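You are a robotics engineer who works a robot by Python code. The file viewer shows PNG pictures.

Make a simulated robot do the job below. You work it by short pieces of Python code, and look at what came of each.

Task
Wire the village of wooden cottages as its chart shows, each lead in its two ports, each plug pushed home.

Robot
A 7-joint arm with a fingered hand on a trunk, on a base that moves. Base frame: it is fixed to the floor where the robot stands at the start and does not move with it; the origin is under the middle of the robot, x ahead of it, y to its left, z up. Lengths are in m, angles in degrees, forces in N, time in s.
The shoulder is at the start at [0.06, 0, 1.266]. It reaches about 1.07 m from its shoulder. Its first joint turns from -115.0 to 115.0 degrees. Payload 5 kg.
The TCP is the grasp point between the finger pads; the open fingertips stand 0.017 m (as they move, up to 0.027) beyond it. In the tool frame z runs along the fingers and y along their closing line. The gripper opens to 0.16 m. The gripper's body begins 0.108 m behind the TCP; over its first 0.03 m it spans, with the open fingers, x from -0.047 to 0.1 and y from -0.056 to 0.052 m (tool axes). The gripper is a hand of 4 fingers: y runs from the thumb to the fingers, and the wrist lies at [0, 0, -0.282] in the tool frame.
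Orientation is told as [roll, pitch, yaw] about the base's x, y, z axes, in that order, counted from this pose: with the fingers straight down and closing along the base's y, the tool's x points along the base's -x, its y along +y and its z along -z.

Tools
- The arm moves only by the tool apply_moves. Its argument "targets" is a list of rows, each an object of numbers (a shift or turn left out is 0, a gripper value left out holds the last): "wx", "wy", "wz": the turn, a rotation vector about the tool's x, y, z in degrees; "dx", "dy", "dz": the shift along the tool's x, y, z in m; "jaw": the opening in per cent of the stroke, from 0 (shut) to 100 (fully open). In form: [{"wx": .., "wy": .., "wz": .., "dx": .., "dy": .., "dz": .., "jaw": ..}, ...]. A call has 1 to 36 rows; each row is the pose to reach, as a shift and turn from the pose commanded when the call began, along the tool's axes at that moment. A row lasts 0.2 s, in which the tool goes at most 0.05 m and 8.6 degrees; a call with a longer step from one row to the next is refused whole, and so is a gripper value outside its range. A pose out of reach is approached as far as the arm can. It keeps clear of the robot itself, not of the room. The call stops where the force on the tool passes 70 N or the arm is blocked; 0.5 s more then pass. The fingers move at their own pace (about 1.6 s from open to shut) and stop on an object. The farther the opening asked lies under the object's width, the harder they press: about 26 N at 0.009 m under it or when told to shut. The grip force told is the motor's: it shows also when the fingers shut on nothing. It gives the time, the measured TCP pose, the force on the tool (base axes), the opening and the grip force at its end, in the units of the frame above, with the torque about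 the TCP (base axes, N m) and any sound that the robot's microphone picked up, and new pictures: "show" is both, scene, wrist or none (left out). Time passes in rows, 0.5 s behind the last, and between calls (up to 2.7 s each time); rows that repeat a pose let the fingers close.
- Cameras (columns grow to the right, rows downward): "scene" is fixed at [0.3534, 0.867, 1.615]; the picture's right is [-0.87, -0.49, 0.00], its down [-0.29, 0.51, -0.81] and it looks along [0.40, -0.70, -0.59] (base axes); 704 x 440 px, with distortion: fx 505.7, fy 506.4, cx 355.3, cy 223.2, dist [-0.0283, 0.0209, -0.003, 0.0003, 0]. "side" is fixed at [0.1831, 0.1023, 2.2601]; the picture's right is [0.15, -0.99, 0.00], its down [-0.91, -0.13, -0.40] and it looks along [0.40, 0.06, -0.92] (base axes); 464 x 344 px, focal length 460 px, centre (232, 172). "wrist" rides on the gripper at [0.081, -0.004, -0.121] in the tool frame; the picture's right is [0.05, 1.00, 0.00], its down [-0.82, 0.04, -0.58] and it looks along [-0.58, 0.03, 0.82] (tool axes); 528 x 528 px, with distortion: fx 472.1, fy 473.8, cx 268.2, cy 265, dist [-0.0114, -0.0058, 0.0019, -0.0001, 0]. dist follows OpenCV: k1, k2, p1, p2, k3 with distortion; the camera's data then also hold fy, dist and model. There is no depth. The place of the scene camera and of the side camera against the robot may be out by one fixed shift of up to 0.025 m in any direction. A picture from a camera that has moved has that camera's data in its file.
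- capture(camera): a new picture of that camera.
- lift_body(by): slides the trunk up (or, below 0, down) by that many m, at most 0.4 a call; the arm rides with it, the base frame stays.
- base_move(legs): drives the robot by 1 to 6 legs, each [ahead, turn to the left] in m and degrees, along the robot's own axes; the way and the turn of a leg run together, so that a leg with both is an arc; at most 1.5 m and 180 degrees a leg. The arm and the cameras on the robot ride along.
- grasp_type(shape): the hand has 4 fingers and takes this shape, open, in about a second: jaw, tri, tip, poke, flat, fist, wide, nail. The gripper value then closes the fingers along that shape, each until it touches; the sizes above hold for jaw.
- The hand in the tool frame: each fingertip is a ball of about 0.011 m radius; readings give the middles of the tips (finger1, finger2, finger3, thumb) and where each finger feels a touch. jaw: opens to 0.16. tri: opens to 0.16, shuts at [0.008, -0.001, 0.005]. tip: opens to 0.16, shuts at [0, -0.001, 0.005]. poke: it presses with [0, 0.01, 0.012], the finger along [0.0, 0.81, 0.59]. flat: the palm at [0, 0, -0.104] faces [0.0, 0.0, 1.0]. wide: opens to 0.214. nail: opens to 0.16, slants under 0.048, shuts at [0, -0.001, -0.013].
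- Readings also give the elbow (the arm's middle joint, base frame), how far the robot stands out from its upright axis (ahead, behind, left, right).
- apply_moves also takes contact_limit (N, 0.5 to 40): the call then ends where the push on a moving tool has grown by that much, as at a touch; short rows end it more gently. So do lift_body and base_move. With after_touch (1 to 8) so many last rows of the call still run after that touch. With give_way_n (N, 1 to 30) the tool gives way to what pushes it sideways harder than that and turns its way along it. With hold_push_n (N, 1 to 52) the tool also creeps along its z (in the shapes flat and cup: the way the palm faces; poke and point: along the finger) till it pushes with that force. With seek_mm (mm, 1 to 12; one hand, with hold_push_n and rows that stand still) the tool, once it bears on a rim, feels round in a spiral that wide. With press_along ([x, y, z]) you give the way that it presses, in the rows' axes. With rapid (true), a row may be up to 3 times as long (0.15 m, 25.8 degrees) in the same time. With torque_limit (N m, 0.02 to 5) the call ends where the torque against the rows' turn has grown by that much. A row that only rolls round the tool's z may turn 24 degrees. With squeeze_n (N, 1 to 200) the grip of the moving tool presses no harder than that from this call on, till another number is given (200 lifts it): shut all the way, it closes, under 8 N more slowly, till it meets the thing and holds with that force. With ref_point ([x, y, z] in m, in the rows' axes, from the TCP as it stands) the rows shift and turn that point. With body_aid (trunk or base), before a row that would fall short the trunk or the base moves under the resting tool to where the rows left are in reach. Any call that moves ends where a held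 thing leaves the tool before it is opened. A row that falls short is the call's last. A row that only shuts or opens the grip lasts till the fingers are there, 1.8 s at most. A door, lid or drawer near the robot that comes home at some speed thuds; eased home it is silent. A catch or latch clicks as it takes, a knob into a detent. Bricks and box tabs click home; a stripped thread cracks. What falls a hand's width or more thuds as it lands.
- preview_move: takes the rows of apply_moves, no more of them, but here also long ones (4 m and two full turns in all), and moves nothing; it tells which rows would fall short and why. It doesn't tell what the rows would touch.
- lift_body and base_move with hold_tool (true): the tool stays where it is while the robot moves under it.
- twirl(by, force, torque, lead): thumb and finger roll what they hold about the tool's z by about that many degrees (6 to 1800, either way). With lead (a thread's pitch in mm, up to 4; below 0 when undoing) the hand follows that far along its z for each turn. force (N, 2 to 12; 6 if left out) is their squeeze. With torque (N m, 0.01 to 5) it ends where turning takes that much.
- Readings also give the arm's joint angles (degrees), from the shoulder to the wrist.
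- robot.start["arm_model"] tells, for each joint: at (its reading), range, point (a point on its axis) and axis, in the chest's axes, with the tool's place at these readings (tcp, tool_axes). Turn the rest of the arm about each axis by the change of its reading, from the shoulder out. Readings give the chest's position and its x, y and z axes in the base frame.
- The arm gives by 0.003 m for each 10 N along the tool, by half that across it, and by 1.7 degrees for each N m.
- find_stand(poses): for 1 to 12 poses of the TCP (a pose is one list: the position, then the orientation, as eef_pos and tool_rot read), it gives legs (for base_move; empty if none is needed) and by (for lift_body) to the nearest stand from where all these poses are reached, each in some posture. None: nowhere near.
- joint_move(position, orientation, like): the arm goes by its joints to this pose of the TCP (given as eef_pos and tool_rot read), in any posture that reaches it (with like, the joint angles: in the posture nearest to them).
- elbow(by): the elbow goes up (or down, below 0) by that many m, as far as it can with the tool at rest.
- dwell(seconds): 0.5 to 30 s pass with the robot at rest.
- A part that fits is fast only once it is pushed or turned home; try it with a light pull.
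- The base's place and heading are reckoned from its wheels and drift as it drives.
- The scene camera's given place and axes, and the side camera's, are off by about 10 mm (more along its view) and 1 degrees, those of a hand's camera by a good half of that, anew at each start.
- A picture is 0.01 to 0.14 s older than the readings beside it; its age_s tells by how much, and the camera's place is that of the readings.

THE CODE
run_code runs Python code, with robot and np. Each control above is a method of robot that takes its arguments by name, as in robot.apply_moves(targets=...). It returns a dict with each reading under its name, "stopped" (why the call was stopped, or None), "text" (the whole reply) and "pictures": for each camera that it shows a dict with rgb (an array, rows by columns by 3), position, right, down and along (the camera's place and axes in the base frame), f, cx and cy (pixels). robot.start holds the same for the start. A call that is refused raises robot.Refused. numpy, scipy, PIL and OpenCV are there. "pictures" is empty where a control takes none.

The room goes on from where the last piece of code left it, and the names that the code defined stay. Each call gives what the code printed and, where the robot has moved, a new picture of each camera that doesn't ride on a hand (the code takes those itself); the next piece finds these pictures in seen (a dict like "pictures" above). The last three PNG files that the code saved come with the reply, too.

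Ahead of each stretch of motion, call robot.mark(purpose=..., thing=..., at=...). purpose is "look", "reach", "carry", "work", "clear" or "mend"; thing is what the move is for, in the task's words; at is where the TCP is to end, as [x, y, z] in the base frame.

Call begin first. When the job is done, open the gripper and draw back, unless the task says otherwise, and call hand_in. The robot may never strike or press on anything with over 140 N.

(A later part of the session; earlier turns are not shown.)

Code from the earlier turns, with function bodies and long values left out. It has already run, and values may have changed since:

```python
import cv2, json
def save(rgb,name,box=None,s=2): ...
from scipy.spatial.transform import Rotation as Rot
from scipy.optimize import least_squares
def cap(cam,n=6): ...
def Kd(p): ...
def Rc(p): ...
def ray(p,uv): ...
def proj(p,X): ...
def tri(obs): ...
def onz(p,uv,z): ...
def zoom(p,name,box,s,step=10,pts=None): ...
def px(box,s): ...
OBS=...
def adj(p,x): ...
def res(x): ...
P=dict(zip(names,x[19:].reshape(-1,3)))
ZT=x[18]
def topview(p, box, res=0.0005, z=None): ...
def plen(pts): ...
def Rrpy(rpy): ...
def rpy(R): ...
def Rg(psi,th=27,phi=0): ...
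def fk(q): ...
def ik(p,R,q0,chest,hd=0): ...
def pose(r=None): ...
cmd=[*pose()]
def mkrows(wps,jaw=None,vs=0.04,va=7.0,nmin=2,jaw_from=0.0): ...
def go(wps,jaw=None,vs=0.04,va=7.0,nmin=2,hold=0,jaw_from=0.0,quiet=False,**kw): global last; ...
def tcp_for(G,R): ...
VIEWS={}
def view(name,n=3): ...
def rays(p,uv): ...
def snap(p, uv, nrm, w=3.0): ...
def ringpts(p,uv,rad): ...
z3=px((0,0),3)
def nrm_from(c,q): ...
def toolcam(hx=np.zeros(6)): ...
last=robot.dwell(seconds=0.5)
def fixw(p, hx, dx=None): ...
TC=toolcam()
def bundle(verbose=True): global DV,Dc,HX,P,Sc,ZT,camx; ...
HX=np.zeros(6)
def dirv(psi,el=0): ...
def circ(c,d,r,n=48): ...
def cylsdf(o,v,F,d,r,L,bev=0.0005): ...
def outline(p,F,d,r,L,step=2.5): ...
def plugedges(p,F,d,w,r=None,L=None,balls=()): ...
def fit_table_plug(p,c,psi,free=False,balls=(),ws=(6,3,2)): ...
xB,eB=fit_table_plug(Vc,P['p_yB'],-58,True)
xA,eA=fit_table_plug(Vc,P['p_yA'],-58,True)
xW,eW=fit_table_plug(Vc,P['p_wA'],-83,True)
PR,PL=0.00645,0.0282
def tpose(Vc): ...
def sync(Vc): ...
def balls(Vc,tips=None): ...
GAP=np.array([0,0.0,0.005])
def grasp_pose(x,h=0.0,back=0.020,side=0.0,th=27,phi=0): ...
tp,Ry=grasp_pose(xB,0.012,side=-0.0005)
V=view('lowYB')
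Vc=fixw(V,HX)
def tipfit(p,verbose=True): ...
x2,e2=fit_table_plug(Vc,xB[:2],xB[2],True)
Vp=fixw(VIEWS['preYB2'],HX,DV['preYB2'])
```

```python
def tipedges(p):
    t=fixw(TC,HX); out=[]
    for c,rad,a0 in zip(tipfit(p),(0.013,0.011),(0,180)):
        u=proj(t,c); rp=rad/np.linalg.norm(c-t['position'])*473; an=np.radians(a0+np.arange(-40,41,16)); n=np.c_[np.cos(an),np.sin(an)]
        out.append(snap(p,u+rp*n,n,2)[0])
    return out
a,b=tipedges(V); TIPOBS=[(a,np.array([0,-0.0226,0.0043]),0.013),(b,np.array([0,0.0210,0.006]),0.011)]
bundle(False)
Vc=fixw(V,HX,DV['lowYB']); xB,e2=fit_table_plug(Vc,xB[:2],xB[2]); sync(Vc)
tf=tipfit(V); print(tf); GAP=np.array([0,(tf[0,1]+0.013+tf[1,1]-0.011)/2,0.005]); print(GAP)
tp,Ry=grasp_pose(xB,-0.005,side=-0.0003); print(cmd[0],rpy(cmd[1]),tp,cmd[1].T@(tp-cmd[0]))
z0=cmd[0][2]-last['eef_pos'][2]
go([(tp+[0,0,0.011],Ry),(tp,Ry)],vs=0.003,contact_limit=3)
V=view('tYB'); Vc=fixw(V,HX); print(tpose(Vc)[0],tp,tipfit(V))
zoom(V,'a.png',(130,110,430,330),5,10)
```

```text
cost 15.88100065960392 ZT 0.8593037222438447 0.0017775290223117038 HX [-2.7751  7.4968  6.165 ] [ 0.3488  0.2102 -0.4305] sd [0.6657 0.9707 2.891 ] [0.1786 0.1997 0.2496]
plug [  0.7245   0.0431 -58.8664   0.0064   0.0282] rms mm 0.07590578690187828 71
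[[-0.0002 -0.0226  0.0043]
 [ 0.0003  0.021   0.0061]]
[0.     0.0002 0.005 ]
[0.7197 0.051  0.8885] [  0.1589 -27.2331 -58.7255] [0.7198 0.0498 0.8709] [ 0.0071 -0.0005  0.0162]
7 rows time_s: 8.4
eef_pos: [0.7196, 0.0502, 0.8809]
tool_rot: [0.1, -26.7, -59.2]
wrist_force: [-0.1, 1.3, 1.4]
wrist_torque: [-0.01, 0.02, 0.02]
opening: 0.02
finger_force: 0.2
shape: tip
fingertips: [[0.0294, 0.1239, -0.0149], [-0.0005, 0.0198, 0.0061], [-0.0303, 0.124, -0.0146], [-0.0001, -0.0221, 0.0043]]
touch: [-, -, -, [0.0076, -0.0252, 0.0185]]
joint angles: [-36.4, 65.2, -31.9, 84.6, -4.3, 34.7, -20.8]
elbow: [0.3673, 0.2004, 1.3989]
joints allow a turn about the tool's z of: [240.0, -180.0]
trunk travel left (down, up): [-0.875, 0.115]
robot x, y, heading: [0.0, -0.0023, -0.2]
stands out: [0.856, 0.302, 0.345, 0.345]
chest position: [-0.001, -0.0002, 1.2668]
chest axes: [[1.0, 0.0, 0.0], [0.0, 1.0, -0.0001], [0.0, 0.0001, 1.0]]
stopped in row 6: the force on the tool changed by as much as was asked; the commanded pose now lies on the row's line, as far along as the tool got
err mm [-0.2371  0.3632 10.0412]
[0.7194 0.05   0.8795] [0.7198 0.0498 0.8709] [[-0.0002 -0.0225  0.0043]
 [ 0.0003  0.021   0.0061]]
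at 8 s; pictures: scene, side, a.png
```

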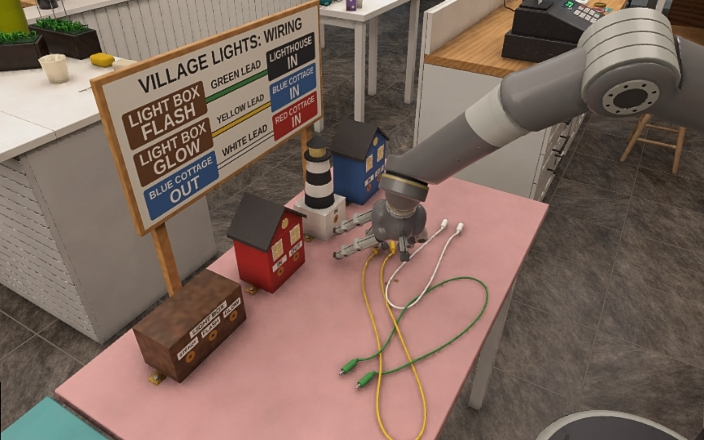

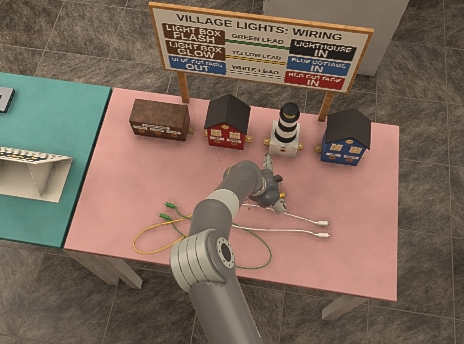

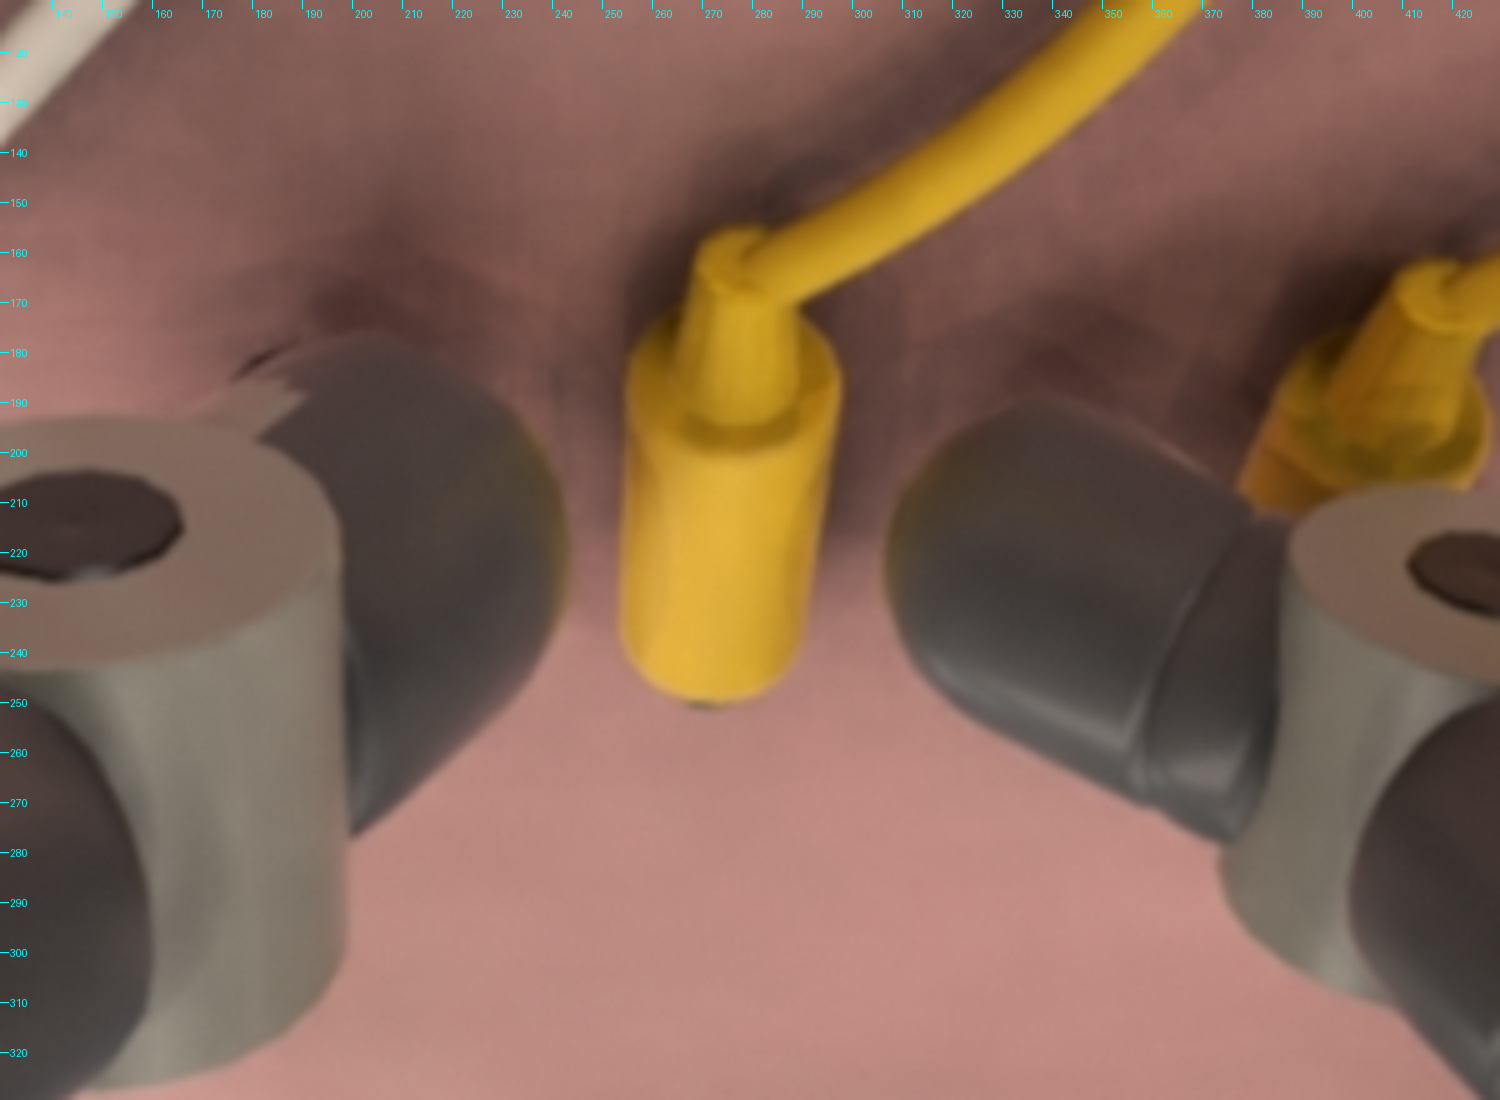

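```python
xB,e2=fit_table_plug(Vc,xB[:2],xB[2],True,balls(Vc,tipfit(V)[[1,1,0,0]])); sync(Vc)
cB=np.array([xB[0],xB[1],ZT+PR]); print('plug centre, tool',cmd[1].T@(cB-cmd[0]),'dir',cmd[1].T@dirv(xB[2]), 'pinch behind front',(cB+dirv(xB[2])*PL/2-(cmd[0]+cmd[1]@GAP))@dirv(xB[2]))
robot.mark(purpose='reach',thing='yellow lead plug',at=list(map(float,cmd[0])))
d=cmd[1].T@np.array([0,0,-0.0012]); row=dict(dx=float(d[0]),dy=float(d[1]),dz=float(d[2]))
last=robot.apply_moves(targets=[row,dict(row,jaw=0),dict(row,jaw=0),dict(row,jaw=0)],squeeze_n=14); print(last['text'])
V=view('gYB'); Vc=fixw(V,HX); print(tpose(Vc)[0],tipfit(V))
zoom(V,'a.png',(130,110,430,330),5,10)
```

```text
plug [  0.7247   0.0416 -58.8011   0.0065   0.0281] rms mm 0.046743468801009345 71
plug centre, tool [-0.0026  0.0002  0.0167] dir [-0.8928  0.0052  0.4505] pinch behind front 0.02170127540006001
time_s: 10.3
eef_pos: [0.7204, 0.0488, 0.8809]
tool_rot: [0.1, -26.7, -59.2]
wrist_force: [0.1, -1.1, 2.5]
mean force: [-0.89, -0.78, 3.9]
wrist_torque: [-0.02, 0.03, 0.01]
opening: 0.0041
finger_force: 5.0
shape: tip
fingertips: [[0.0301, 0.1137, -0.0079], [0.0005, 0.0097, 0.0057], [-0.0309, 0.1144, -0.0071], [-0.0004, -0.0153, 0.0042]]
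touch: [-, [0.0018, 0.0024, 0.0099], -, [0.0041, -0.0104, 0.0134]]
joint angles: [-36.4, 65.2, -32.0, 84.5, -4.3, 34.8, -20.8]
elbow: [0.3673, 0.2004, 1.3989]
joints allow a turn about the tool's z of: [240.0, -180.0]
trunk travel left (down, up): [-0.875, 0.115]
robot x, y, heading: [0.0, -0.0023, -0.2]
stands out: [0.849, 0.302, 0.345, 0.345]
chest position: [-0.0012, -0.0003, 1.2668]
chest axes: [[1.0, 0.0, 0.0002], [0.0, 1.0, -0.0001], [-0.0002, 0.0001, 1.0]]
[0.7195 0.0494 0.8797] [[-0.0001 -0.0155  0.0042]
 [ 0.0003  0.0117  0.0057]]
at 10 s; pictures: scene, side, a.png
```

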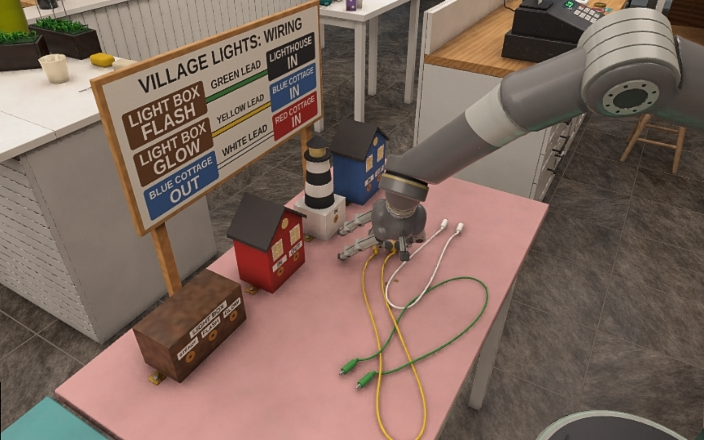

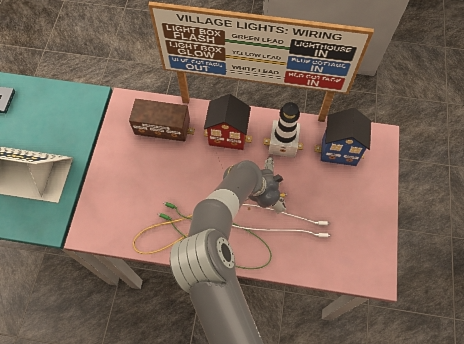

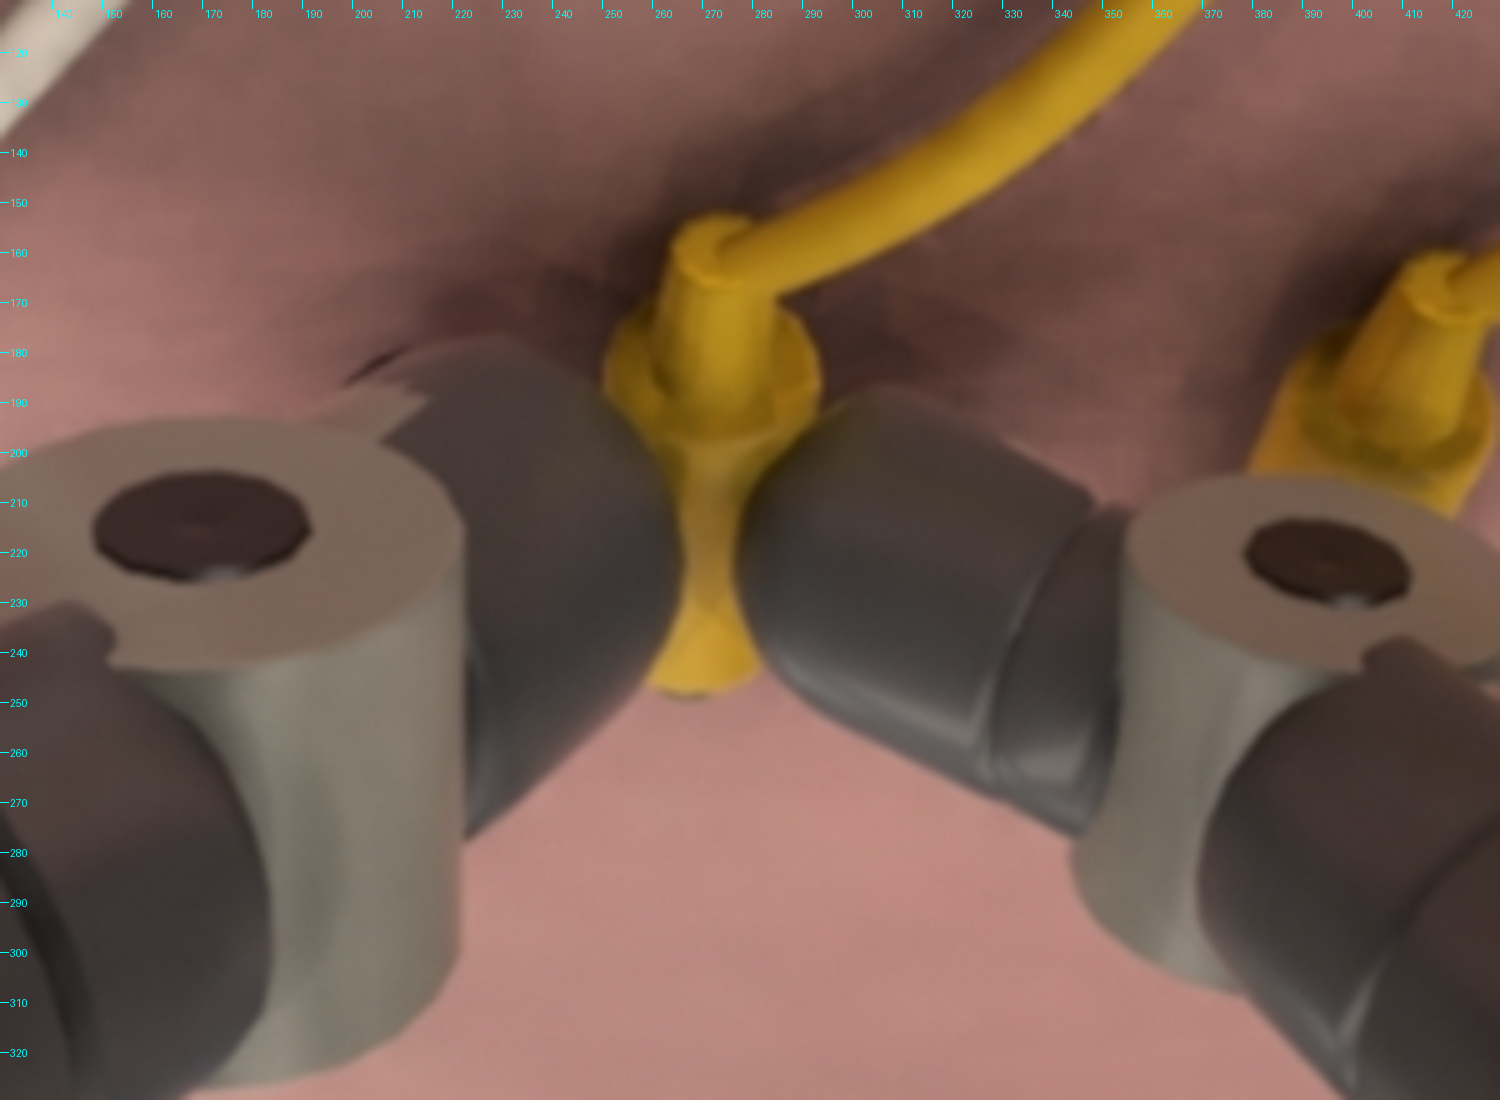

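```python
sync(Vc)
robot.mark(purpose='carry',thing='yellow lead plug',at=list(map(float,cmd[0]+[0,0,0.03])))
go([(cmd[0]+[0,0,0.03],cmd[1])],vs=0.008)
V=view('lYB'); Vc=fixw(V,HX); print(tpose(Vc)[0],tipfit(V))
zoom(V,'a.png',(130,60,430,330),5,10)
```

```text
5 rows time_s: 11.5
eef_pos: [0.7209, 0.0506, 0.8924]
tool_rot: [0.2, -26.7, -59.2]
wrist_force: [0.8, 0.9, -0.2]
wrist_torque: [0.02, -0.01, -0.03]
opening: 0.0
finger_force: 12.1
shape: tip
fingertips: [[0.0299, 0.1237, -0.0142], [-0.0001, 0.0073, 0.0077], [-0.0301, 0.1237, -0.0144], [0.0002, -0.012, 0.005]]
joint angles: [-36.6, 63.7, -32.2, 85.2, -4.8, 35.5, -21.3]
elbow: [0.3619, 0.1975, 1.4086]
joints allow a turn about the tool's z of: [240.0, -180.0]
trunk travel left (down, up): [-0.875, 0.115]
robot x, y, heading: [0.0, -0.0023, -0.2]
stands out: [0.856, 0.302, 0.345, 0.345]
chest position: [-0.0009, -0.0002, 1.2668]
chest axes: [[1.0, 0.0, -0.0001], [0.0, 1.0, -0.0002], [0.0001, 0.0002, 1.0]]
stopped in row 4: the held thing left the tool; the commanded pose is now the measured one
err mm [  1.4076   1.1978 -17.335 ]
[0.7202 0.0503 0.8925] [[-0.0001 -0.0123  0.005 ]
 [ 0.001   0.0107  0.0077]]
at 11 s; pictures: scene, side, a.png
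```

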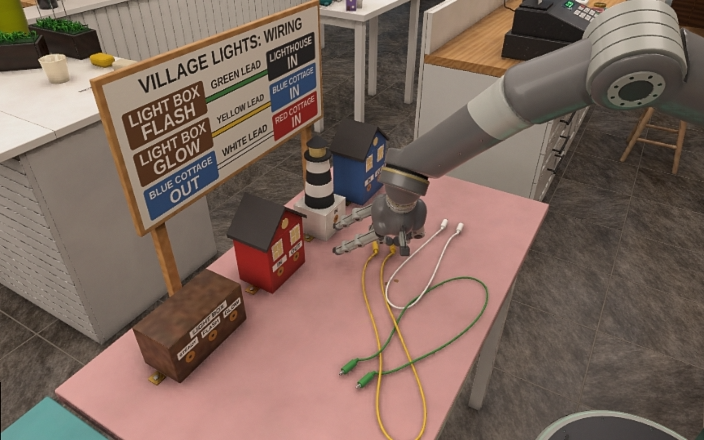

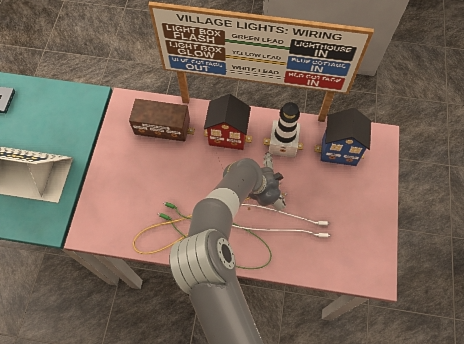

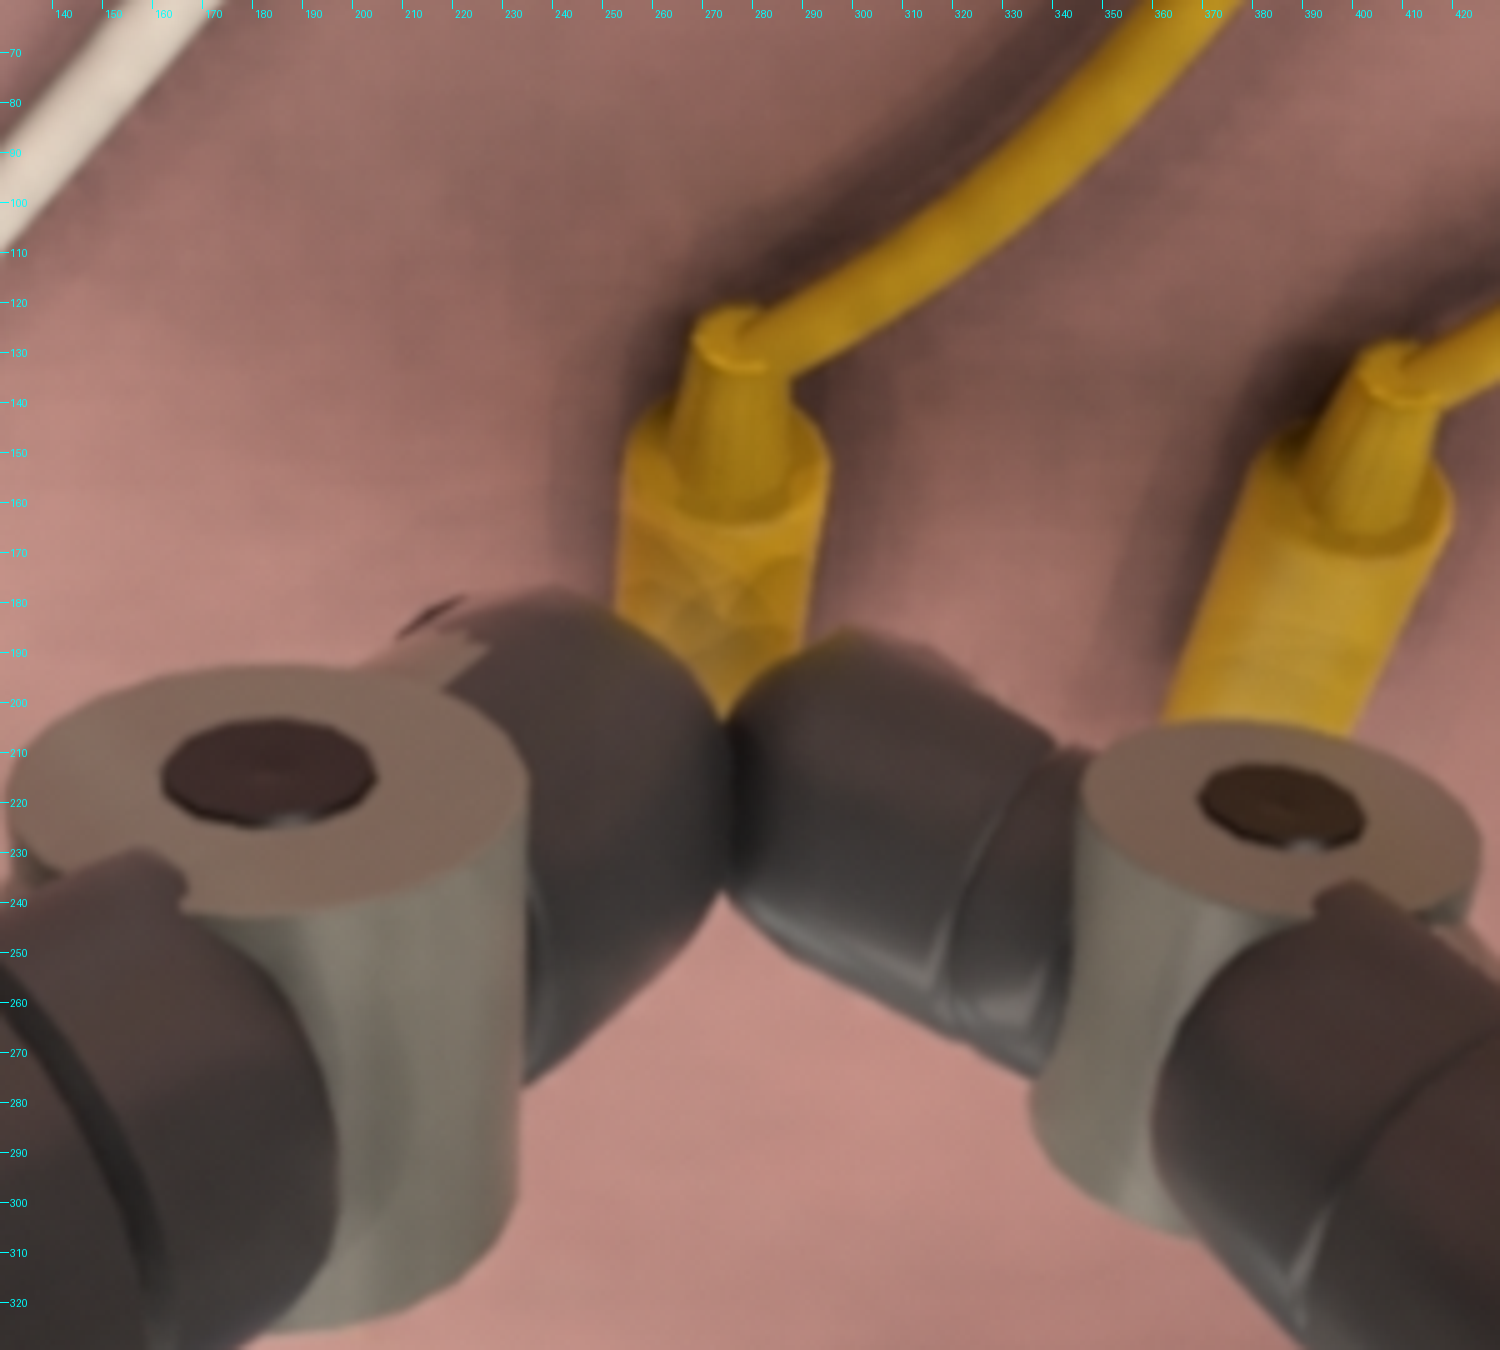

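```python
sync(Vc)
robot.mark(purpose='mend',thing='yellow lead plug',at=list(map(float,cmd[0]+[0,0,0.015])))
go([(cmd[0]+[0,0,0.015],cmd[1])],vs=0.015,quiet=True)
last=robot.grasp_type(shape='nail'); print(last['fingertips'],last['opening'])
last=robot.apply_moves(targets=[dict(jaw=13.5)]); print(last['text'])
V=view('nYB'); Vc=fixw(V,HX); print(tpose(Vc)[0])
zoom(V,'a.png',(0,0,528,528),3,20,proj(fixw(TC,HX),V['tips'][[1,3]]))
S1=cap('scene'); zoom(S1,'b.png',(320,160,450,280),9)
```

```text
[[0.03, 0.1227, -0.0129], [-0.0002, 0.0837, 0.0096], [-0.0301, 0.1222, -0.0118], [-0.0001, -0.085, 0.0075]] 0.1597
time_s: 16.6
eef_pos: [0.7212, 0.0505, 0.9071]
tool_rot: [0.2, -26.7, -59.2]
wrist_force: [0.6, -0.7, -0.5]
mean force: [0.02, 0.05, 0.05]
wrist_torque: [-0.03, 0.04, -0.01]
opening: 0.0217
finger_force: 0.0
shape: nail
fingertips: [[0.0307, 0.1206, -0.0118], [0.0007, 0.0215, -0.0119], [-0.0301, 0.1207, -0.012], [0.0001, -0.0254, -0.0143]]
joint angles: [-36.9, 62.0, -32.5, 86.0, -5.4, 36.4, -21.9]
elbow: [0.3568, 0.1991, 1.4197]
joints allow a turn about the tool's z of: [240.0, -180.0]
trunk travel left (down, up): [-0.875, 0.115]
robot x, y, heading: [0.0, -0.0023, -0.2]
stands out: [0.853, 0.302, 0.345, 0.345]
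chest position: [-0.0009, -0.0002, 1.2668]
chest axes: [[1.0, 0.0, -0.0001], [0.0, 1.0, -0.0002], [0.0001, 0.0002, 1.0]]
[0.7208 0.0506 0.9071]
at 17 s; pictures: scene, side, a.png, b.png
```

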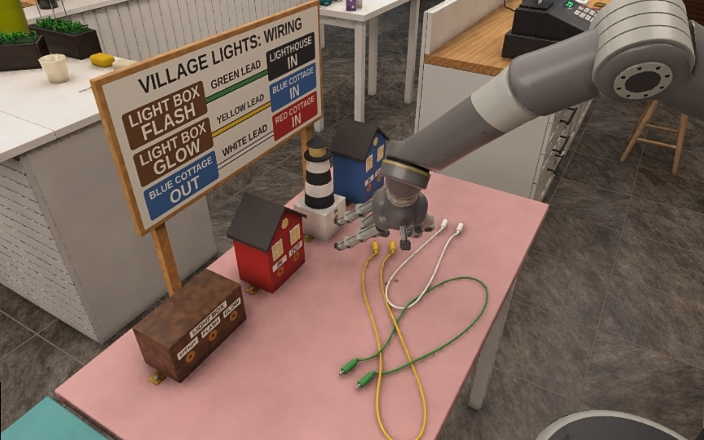

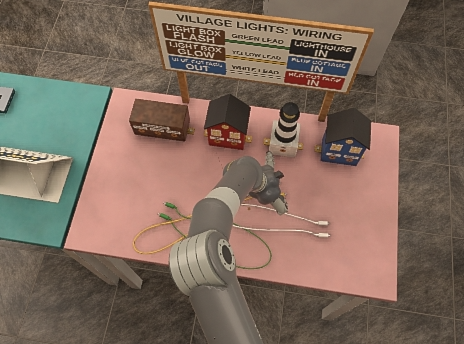

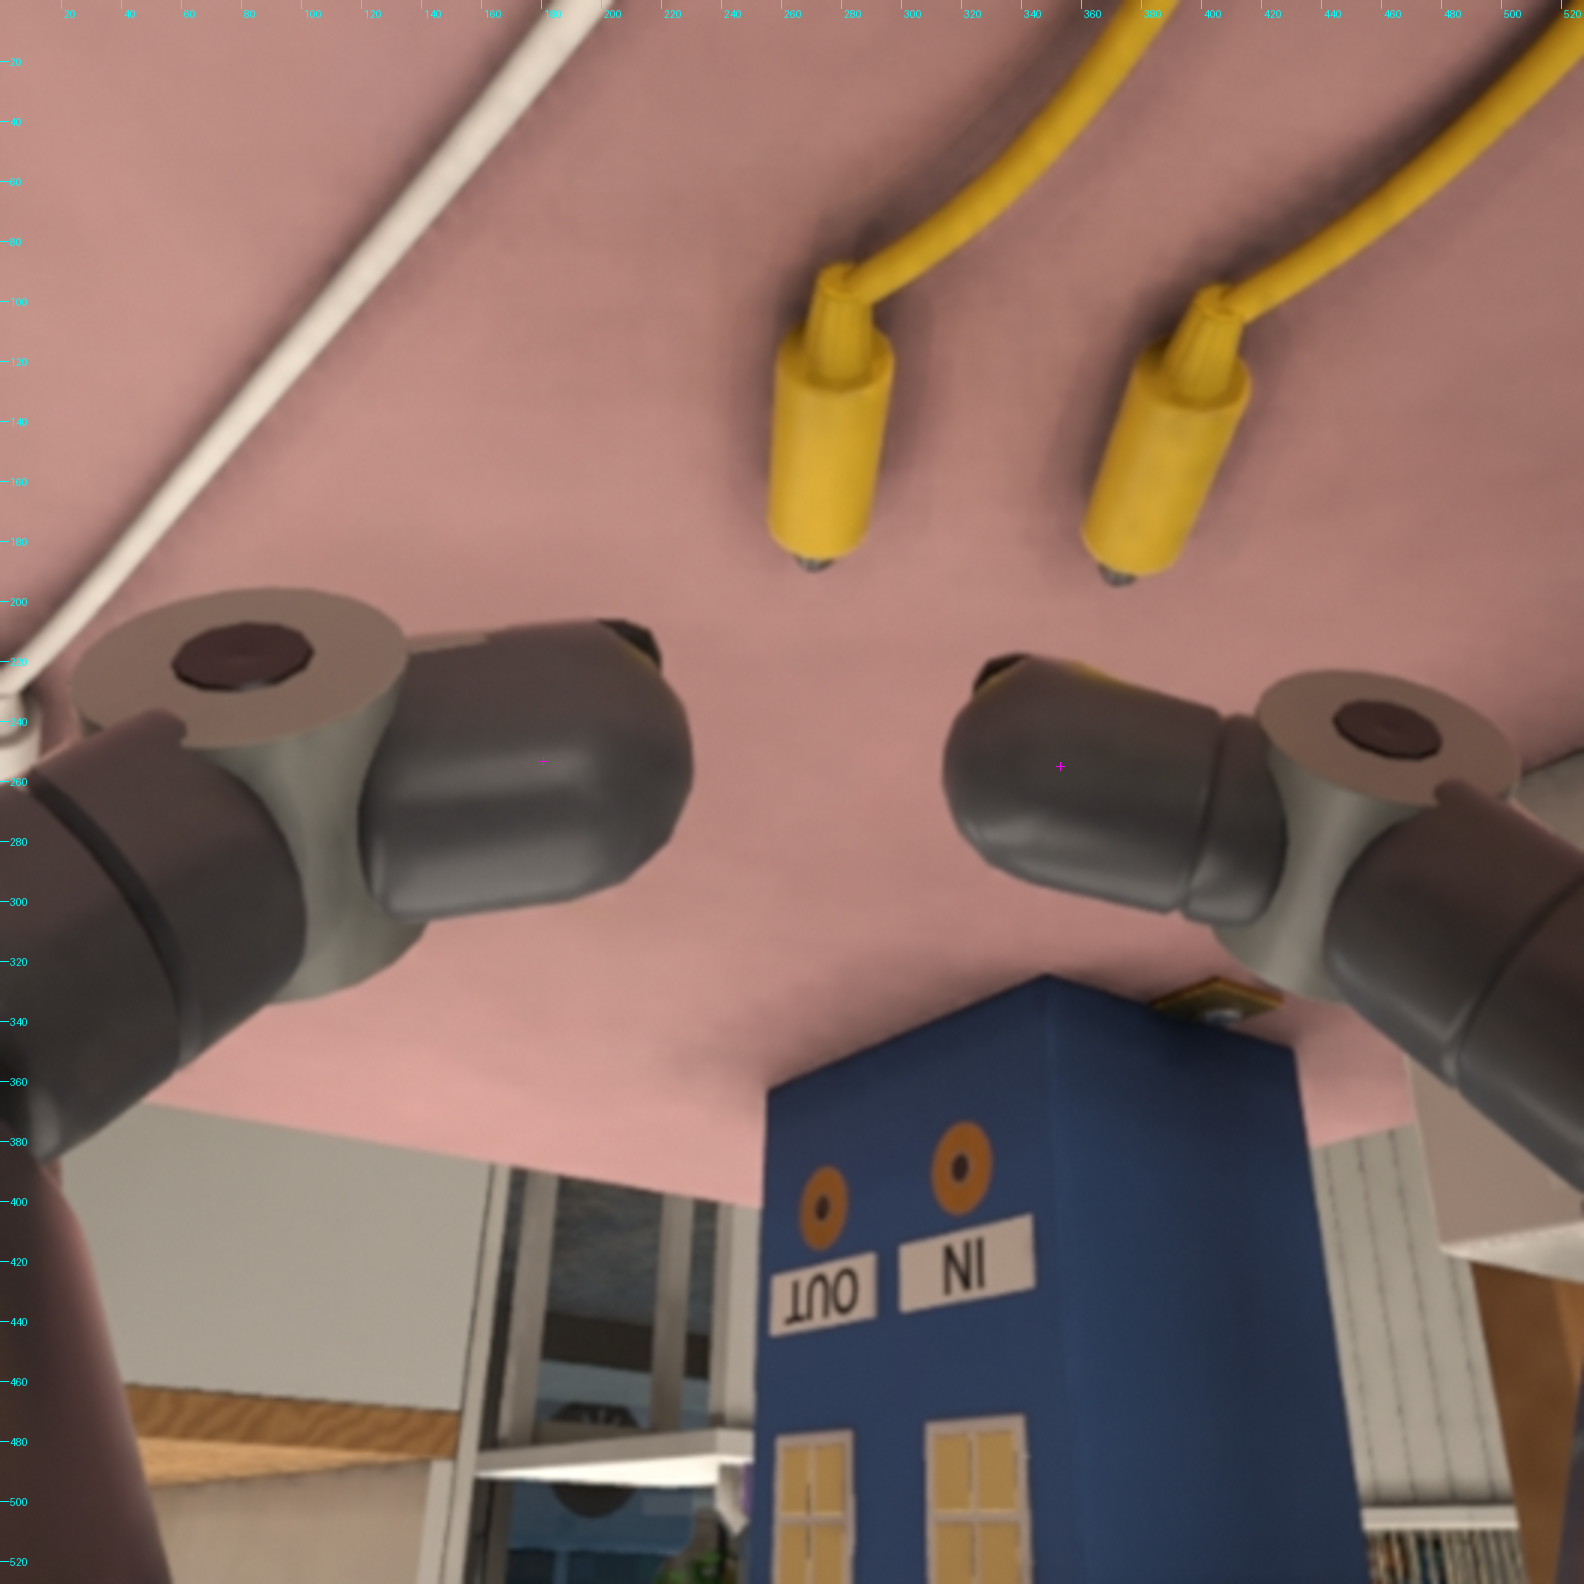

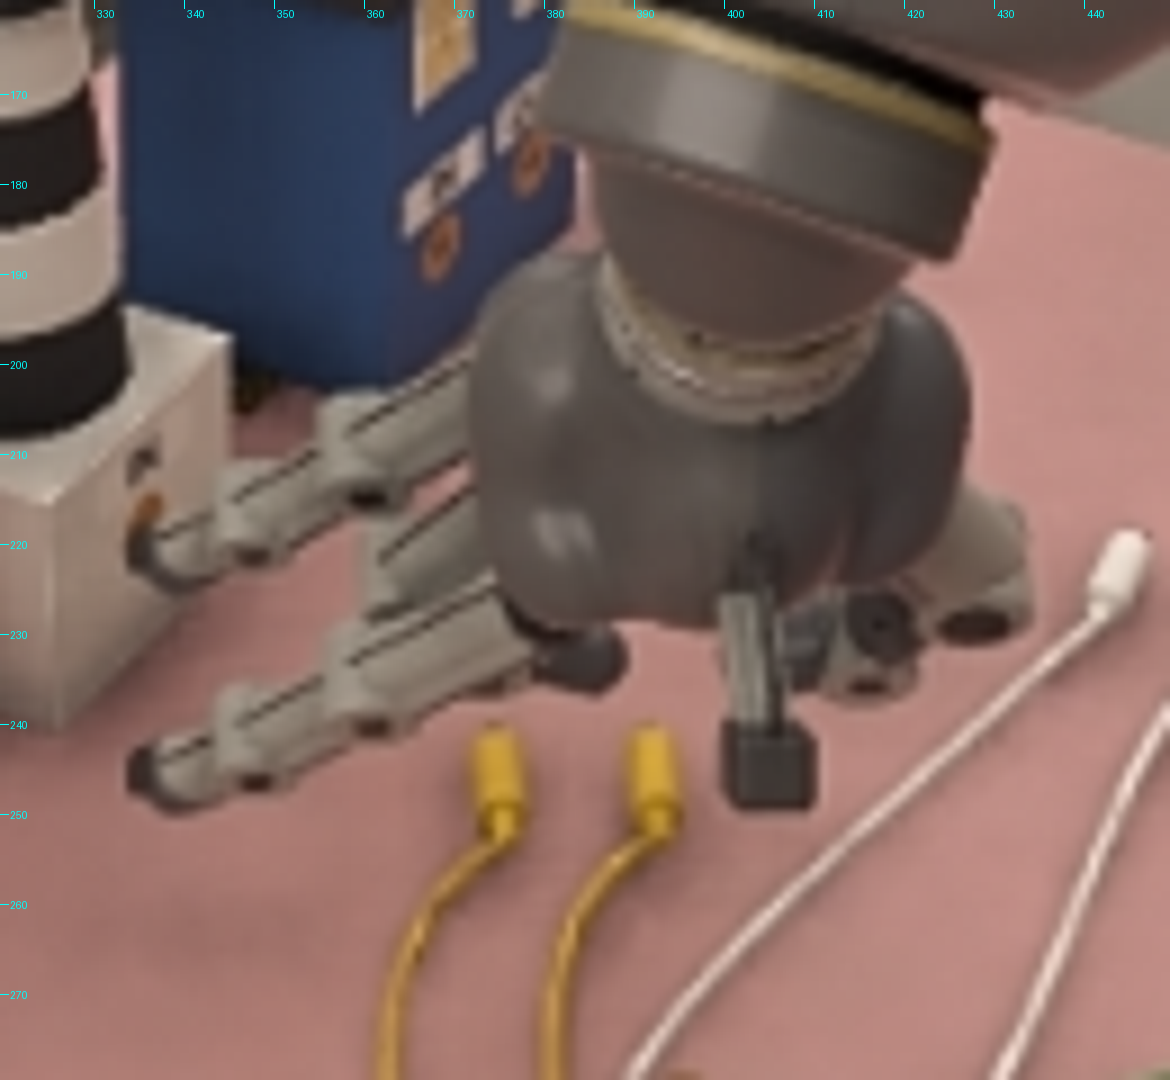

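```python
t=fixw(TC,HX); tf=tipfit(V); print(tf)
def onx(t,uv,x): o,v=ray(t,uv); return o+v*(x-o[0])/v[0]
for nm,q,xs in(('thumb DIP cap',z3(243,656),(0.014,0.016)),('f2 DIP cap',z3(1387,730),(0.012,0.014))):
    print(nm,[onx(t,q,x) for x in xs])
print('tip shape', onx(t,z3(432,645),0.015), onx(t,z3(1285,675),0.013))
for q in (z3(598,619),z3(625,619),z3(652,630),z3(662,660),z3(1030,654),z3(1003,657),z3(983,668),z3(973,688)): print([onx(t,q,x) for x in(0,0.004,0.007)])
zoom(V,'a.png',(100,190,260,320),9,10)
zoom(V,'b.png',(300,190,460,320),9,10)
```

```text
[[ 0.0005 -0.0251 -0.0143]
 [ 0.0003  0.0218 -0.0119]]
thumb DIP cap [array([ 0.014 , -0.0472, -0.0222]), array([ 0.016 , -0.0457, -0.0256])]
f2 DIP cap [array([ 0.012 ,  0.0455, -0.0211]), array([ 0.014 ,  0.0437, -0.0245])]
tip shape [ 0.015  -0.0325 -0.0207] [ 0.013   0.0385 -0.0146]
[array([ 0.    , -0.0239,  0.0131]), array([ 0.004 , -0.0229,  0.0056]), array([ 0.007 , -0.0221,  0.    ])]
[array([ 0.    , -0.0211,  0.0134]), array([ 0.004 , -0.0202,  0.0059]), array([ 0.007 , -0.0196,  0.0003])]
[array([ 0.    , -0.018 ,  0.0113]), array([ 0.004 , -0.0173,  0.0039]), array([ 0.007 , -0.0168, -0.0016])]
[array([ 0.    , -0.0164,  0.0051]), array([ 0.004 , -0.0158, -0.0019]), array([ 0.007 , -0.0154, -0.0072])]
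[array([0.    , 0.0217, 0.0105]), array([0.004 , 0.0201, 0.0031]), array([ 0.007 ,  0.019 , -0.0024])]
[array([0.    , 0.0187, 0.0095]), array([0.004 , 0.0173, 0.0022]), array([ 0.007 ,  0.0163, -0.0032])]
[array([0.    , 0.0163, 0.0069]), array([ 0.004 ,  0.0151, -0.0002]), array([ 0.007 ,  0.0142, -0.0055])]
[array([0.    , 0.0149, 0.0028]), array([ 0.004 ,  0.0137, -0.0041]), array([ 0.007 ,  0.0129, -0.0093])]
at 17 s; pictures: a.png, b.png
```

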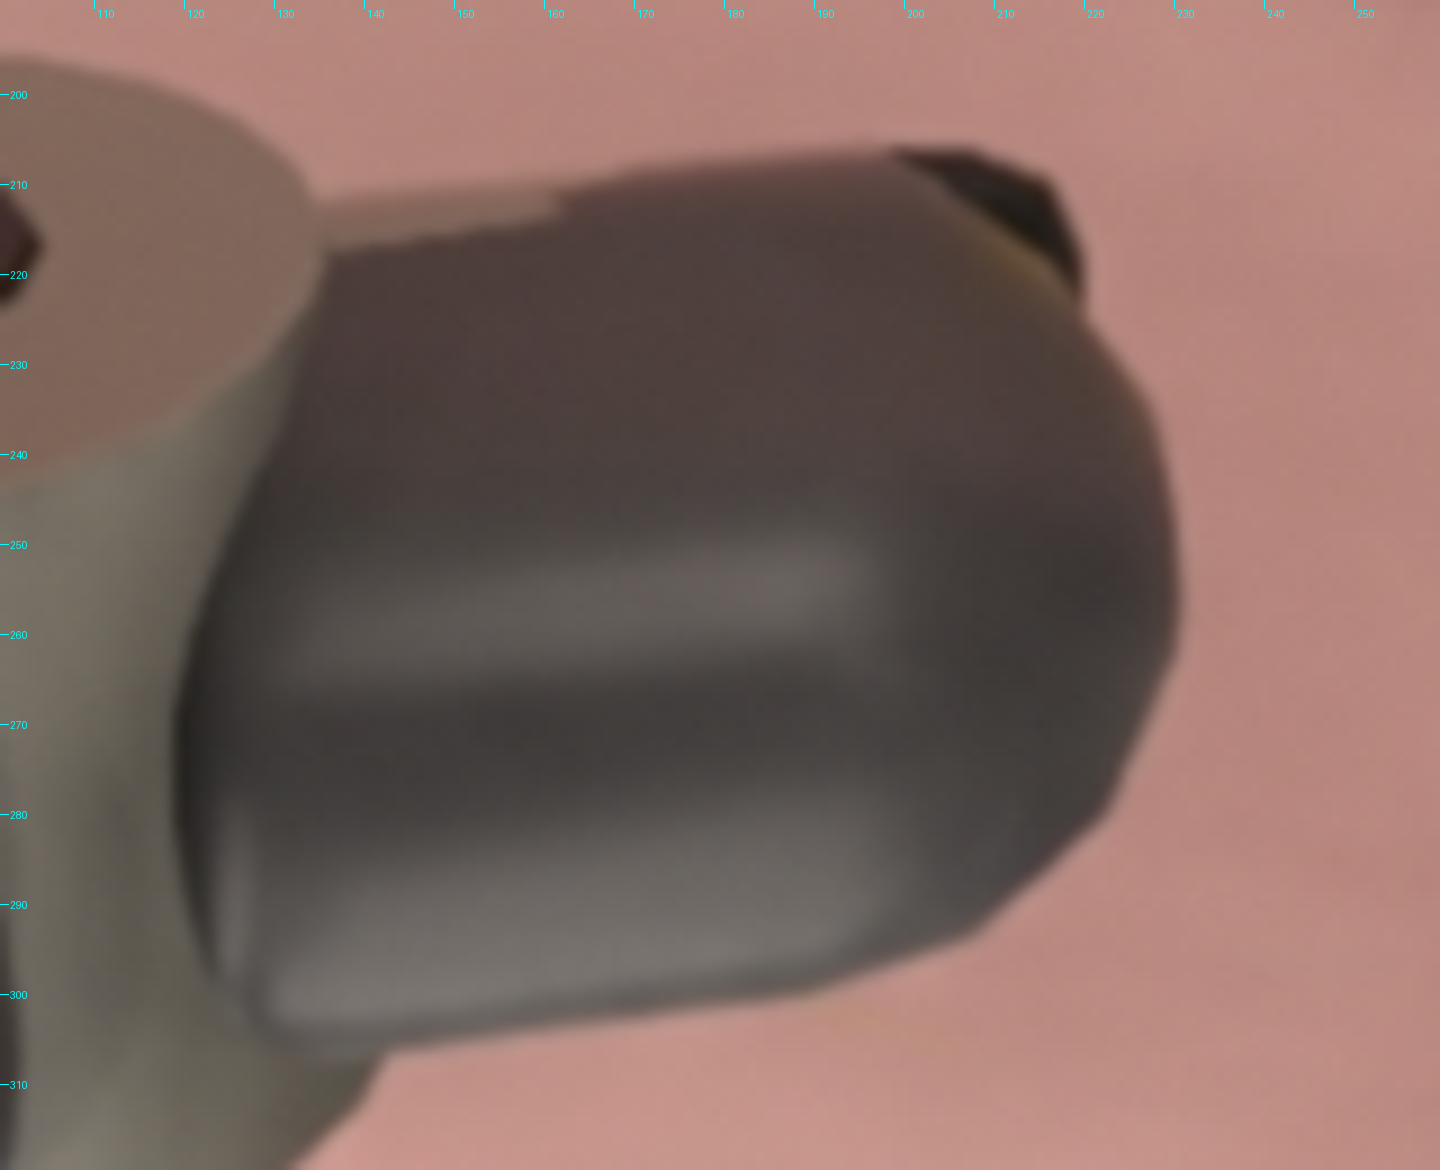

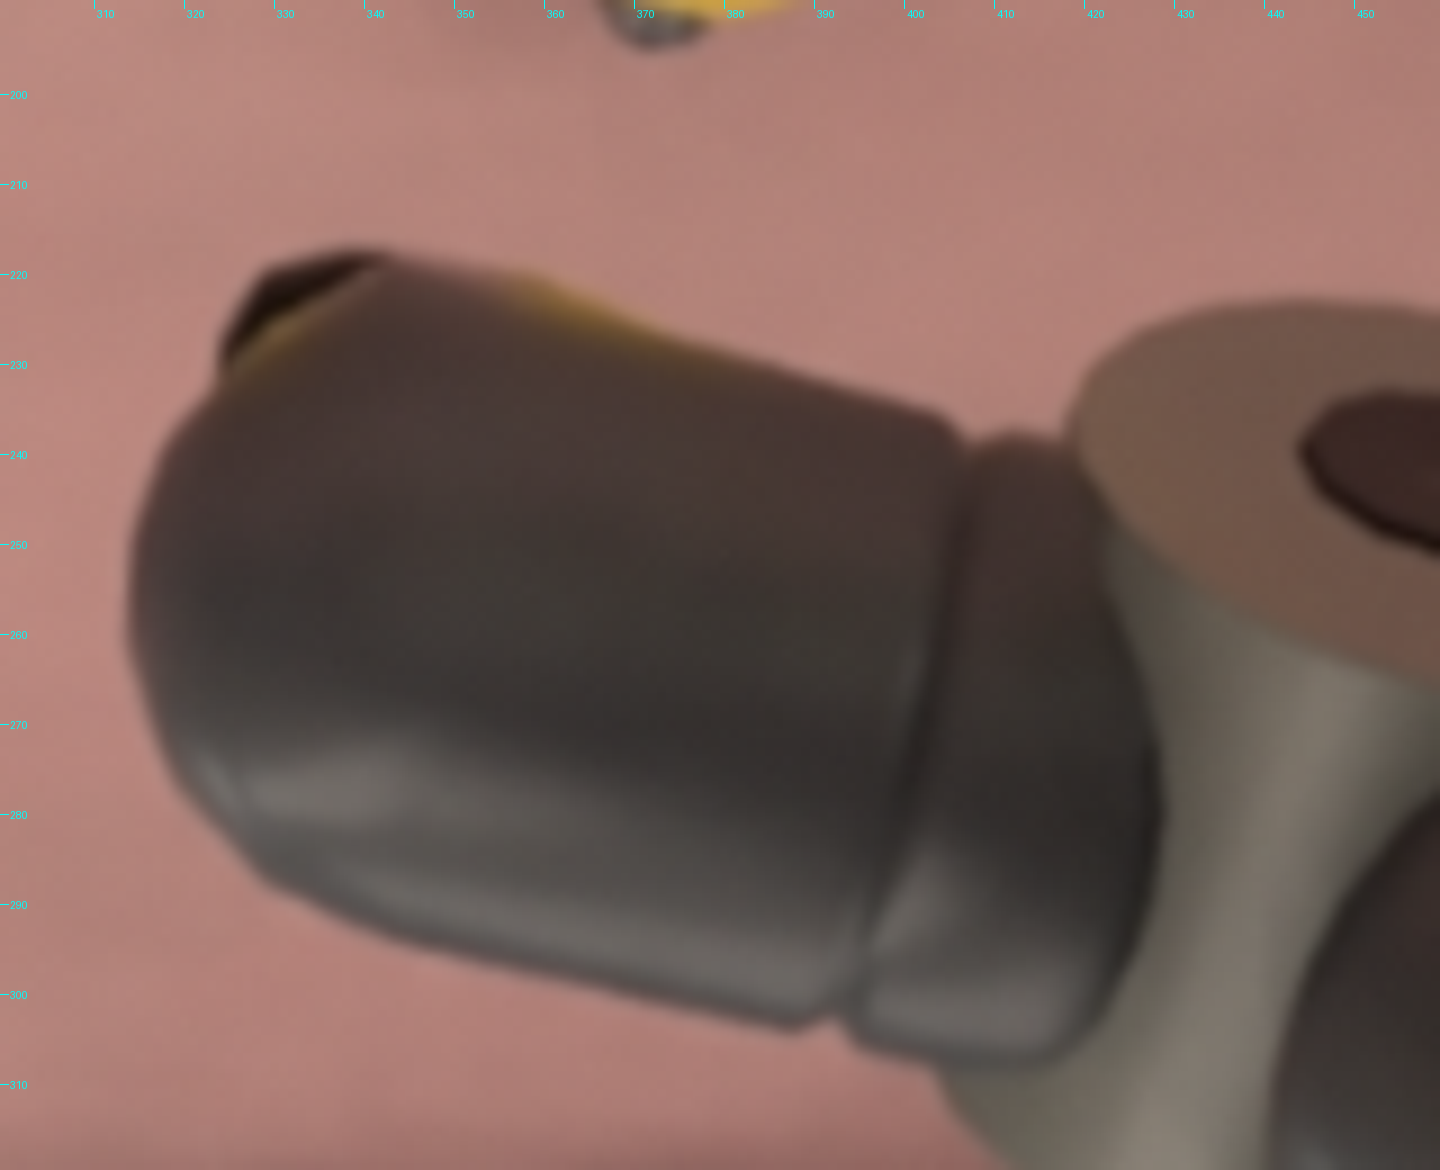

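```python
TH,F2,F1,F3=np.array([0,-0.0251,-0.0143]),np.array([0,0.0218,-0.0119]),np.array([0.03,0.121,-0.012]),np.array([-0.03,0.121,-0.012])
NTH,NF2=TH+[0.002,0.0085,0.0148],F2+[0.002,-0.007,0.0128]
def lows(R): z=R[2]; return dict(thumb=z@TH-0.013,nth=z@NTH,f2=z@F2-0.011,nf2=z@NF2,f1=z@F1-0.0115,link2=z@np.array([0,0.040,-0.020])-0.011)
GAPN=np.array([0,-0.0007,-0.013])
def ngrasp(x,h=0.0,back=0.0215,th=28,phi=6,side=0.0):
    d=dirv(x[2]); R=Rg(x[2],th,phi); low=min(v for k,v in lows(R).items() if k!='f1')
    z=ZT-low+h; c=np.array([x[0],x[1],ZT+PR])+d*(PL/2-back)+side*np.cross([0,0,1],d)
    g=R@GAPN; up=Rot.from_rotvec(d*np.radians(phi)).apply([0,0,1.]); k=(ZT-low+g[2]-c[2])/up[2]
    G=c+up*k; return G-g+[0,0,h],R
for a,b in((28,5),(28,6),(28,7),(25,5),(30,7)):
    l=lows(Rg(0,a,b)); m=min(v for k,v in l.items() if k!='f1'); print(a,b,{k:round((v-m)*1000,1) for k,v in l.items()})
ZT=0.8595
xB,e2=fit_table_plug(Vc,xB[:2],xB[2]); xA,_=fit_table_plug(Vc,xA[:2],xA[2]); sync(Vc)
tp,Ry=ngrasp(xB,-0.003); print(tp,cmd[0],[tp+Ry@q for q in(F1,F3)])
robot.mark(purpose='mend',thing='yellow lead plug',at=list(map(float,tp+[0,0,0.003])))
go([(tp+[0,0,0.018],Ry),(tp+[0,0,0.008],Ry),(tp,Ry)],vs=0.004,contact_limit=3)
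V=view('tYB2'); Vc=fixw(V,HX); print(tpose(Vc)[0],tp,tipfit(V))
zoom(V,'a.png',(60,130,500,360),3,10)
```

```text
28 5 {'thumb': np.float64(0.2), 'nth': np.float64(0.0), 'f2': np.float64(4.2), 'nf2': np.float64(2.4), 'f1': np.float64(-1.6), 'link2': np.float64(12.9)}
28 6 {'thumb': np.float64(0.0), 'nth': np.float64(0.0), 'f2': np.float64(4.8), 'nf2': np.float64(2.9), 'f1': np.float64(0.8), 'link2': np.float64(13.9)}
28 7 {'thumb': np.float64(0.0), 'nth': np.float64(0.1), 'f2': np.float64(5.6), 'nf2': np.float64(3.6), 'f1': np.float64(3.3), 'link2': np.float64(14.9)}
25 5 {'thumb': np.float64(0.5), 'nth': np.float64(0.0), 'f2': np.float64(4.4), 'nf2': np.float64(2.4), 'f1': np.float64(-0.0), 'link2': np.float64(13.3)}
30 7 {'thumb': np.float64(0.0), 'nth': np.float64(0.3), 'f2': np.float64(5.7), 'nf2': np.float64(3.8), 'f1': np.float64(2.4), 'link2': np.float64(14.8)}
plug [  0.7256   0.0424 -59.8987   0.0064   0.0282] rms mm 0.08138628129552077 72
plug [  0.7596   0.0632 -58.901    0.0064   0.0282] rms mm 0.07780776706682378 74
[0.7258 0.0441 0.8596] [0.7208 0.0506 0.9071] [array([0.8142, 0.1324, 0.8688]), array([0.8382, 0.0851, 0.8968])]
14 rows time_s: 19.9
eef_pos: [0.7261, 0.0443, 0.8647]
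tool_rot: [7.0, -27.8, -63.0]
wrist_force: [-0.6, -0.5, 0.6]
wrist_torque: [0.09, -0.03, 0.02]
opening: 0.0218
finger_force: 0.1
shape: nail
fingertips: [[0.0304, 0.123, -0.0128], [0.0007, 0.0215, -0.0119], [-0.0301, 0.1246, -0.0152], [-0.0005, -0.0239, -0.0132]]
touch: [-, [0.0051, 0.0357, -0.0073], -, -]
joint angles: [-36.8, 65.8, -32.2, 88.4, -0.8, 23.7, -14.8]
elbow: [0.3654, 0.2044, 1.394]
joints allow a turn about the tool's z of: [240.0, -200.0]
trunk travel left (down, up): [-0.875, 0.115]
robot x, y, heading: [0.0, -0.0023, -0.2]
stands out: [0.858, 0.302, 0.345, 0.345]
chest position: [-0.0011, -0.0002, 1.2668]
chest axes: [[1.0, 0.0, 0.0001], [0.0, 1.0, -0.0001], [-0.0001, 0.0001, 1.0]]
stopped in row 14: the force on the tool changed by as much as was asked; the commanded pose now lies on the row's line, as far along as the tool got
err mm [0.2546 0.2035 5.092 ]
[0.7272 0.045  0.8647] [0.7258 0.0441 0.8596] [[-0.0002 -0.0238 -0.0132]
 [ 0.0003  0.0224 -0.0119]]
at 20 s; pictures: scene, side, a.png
```

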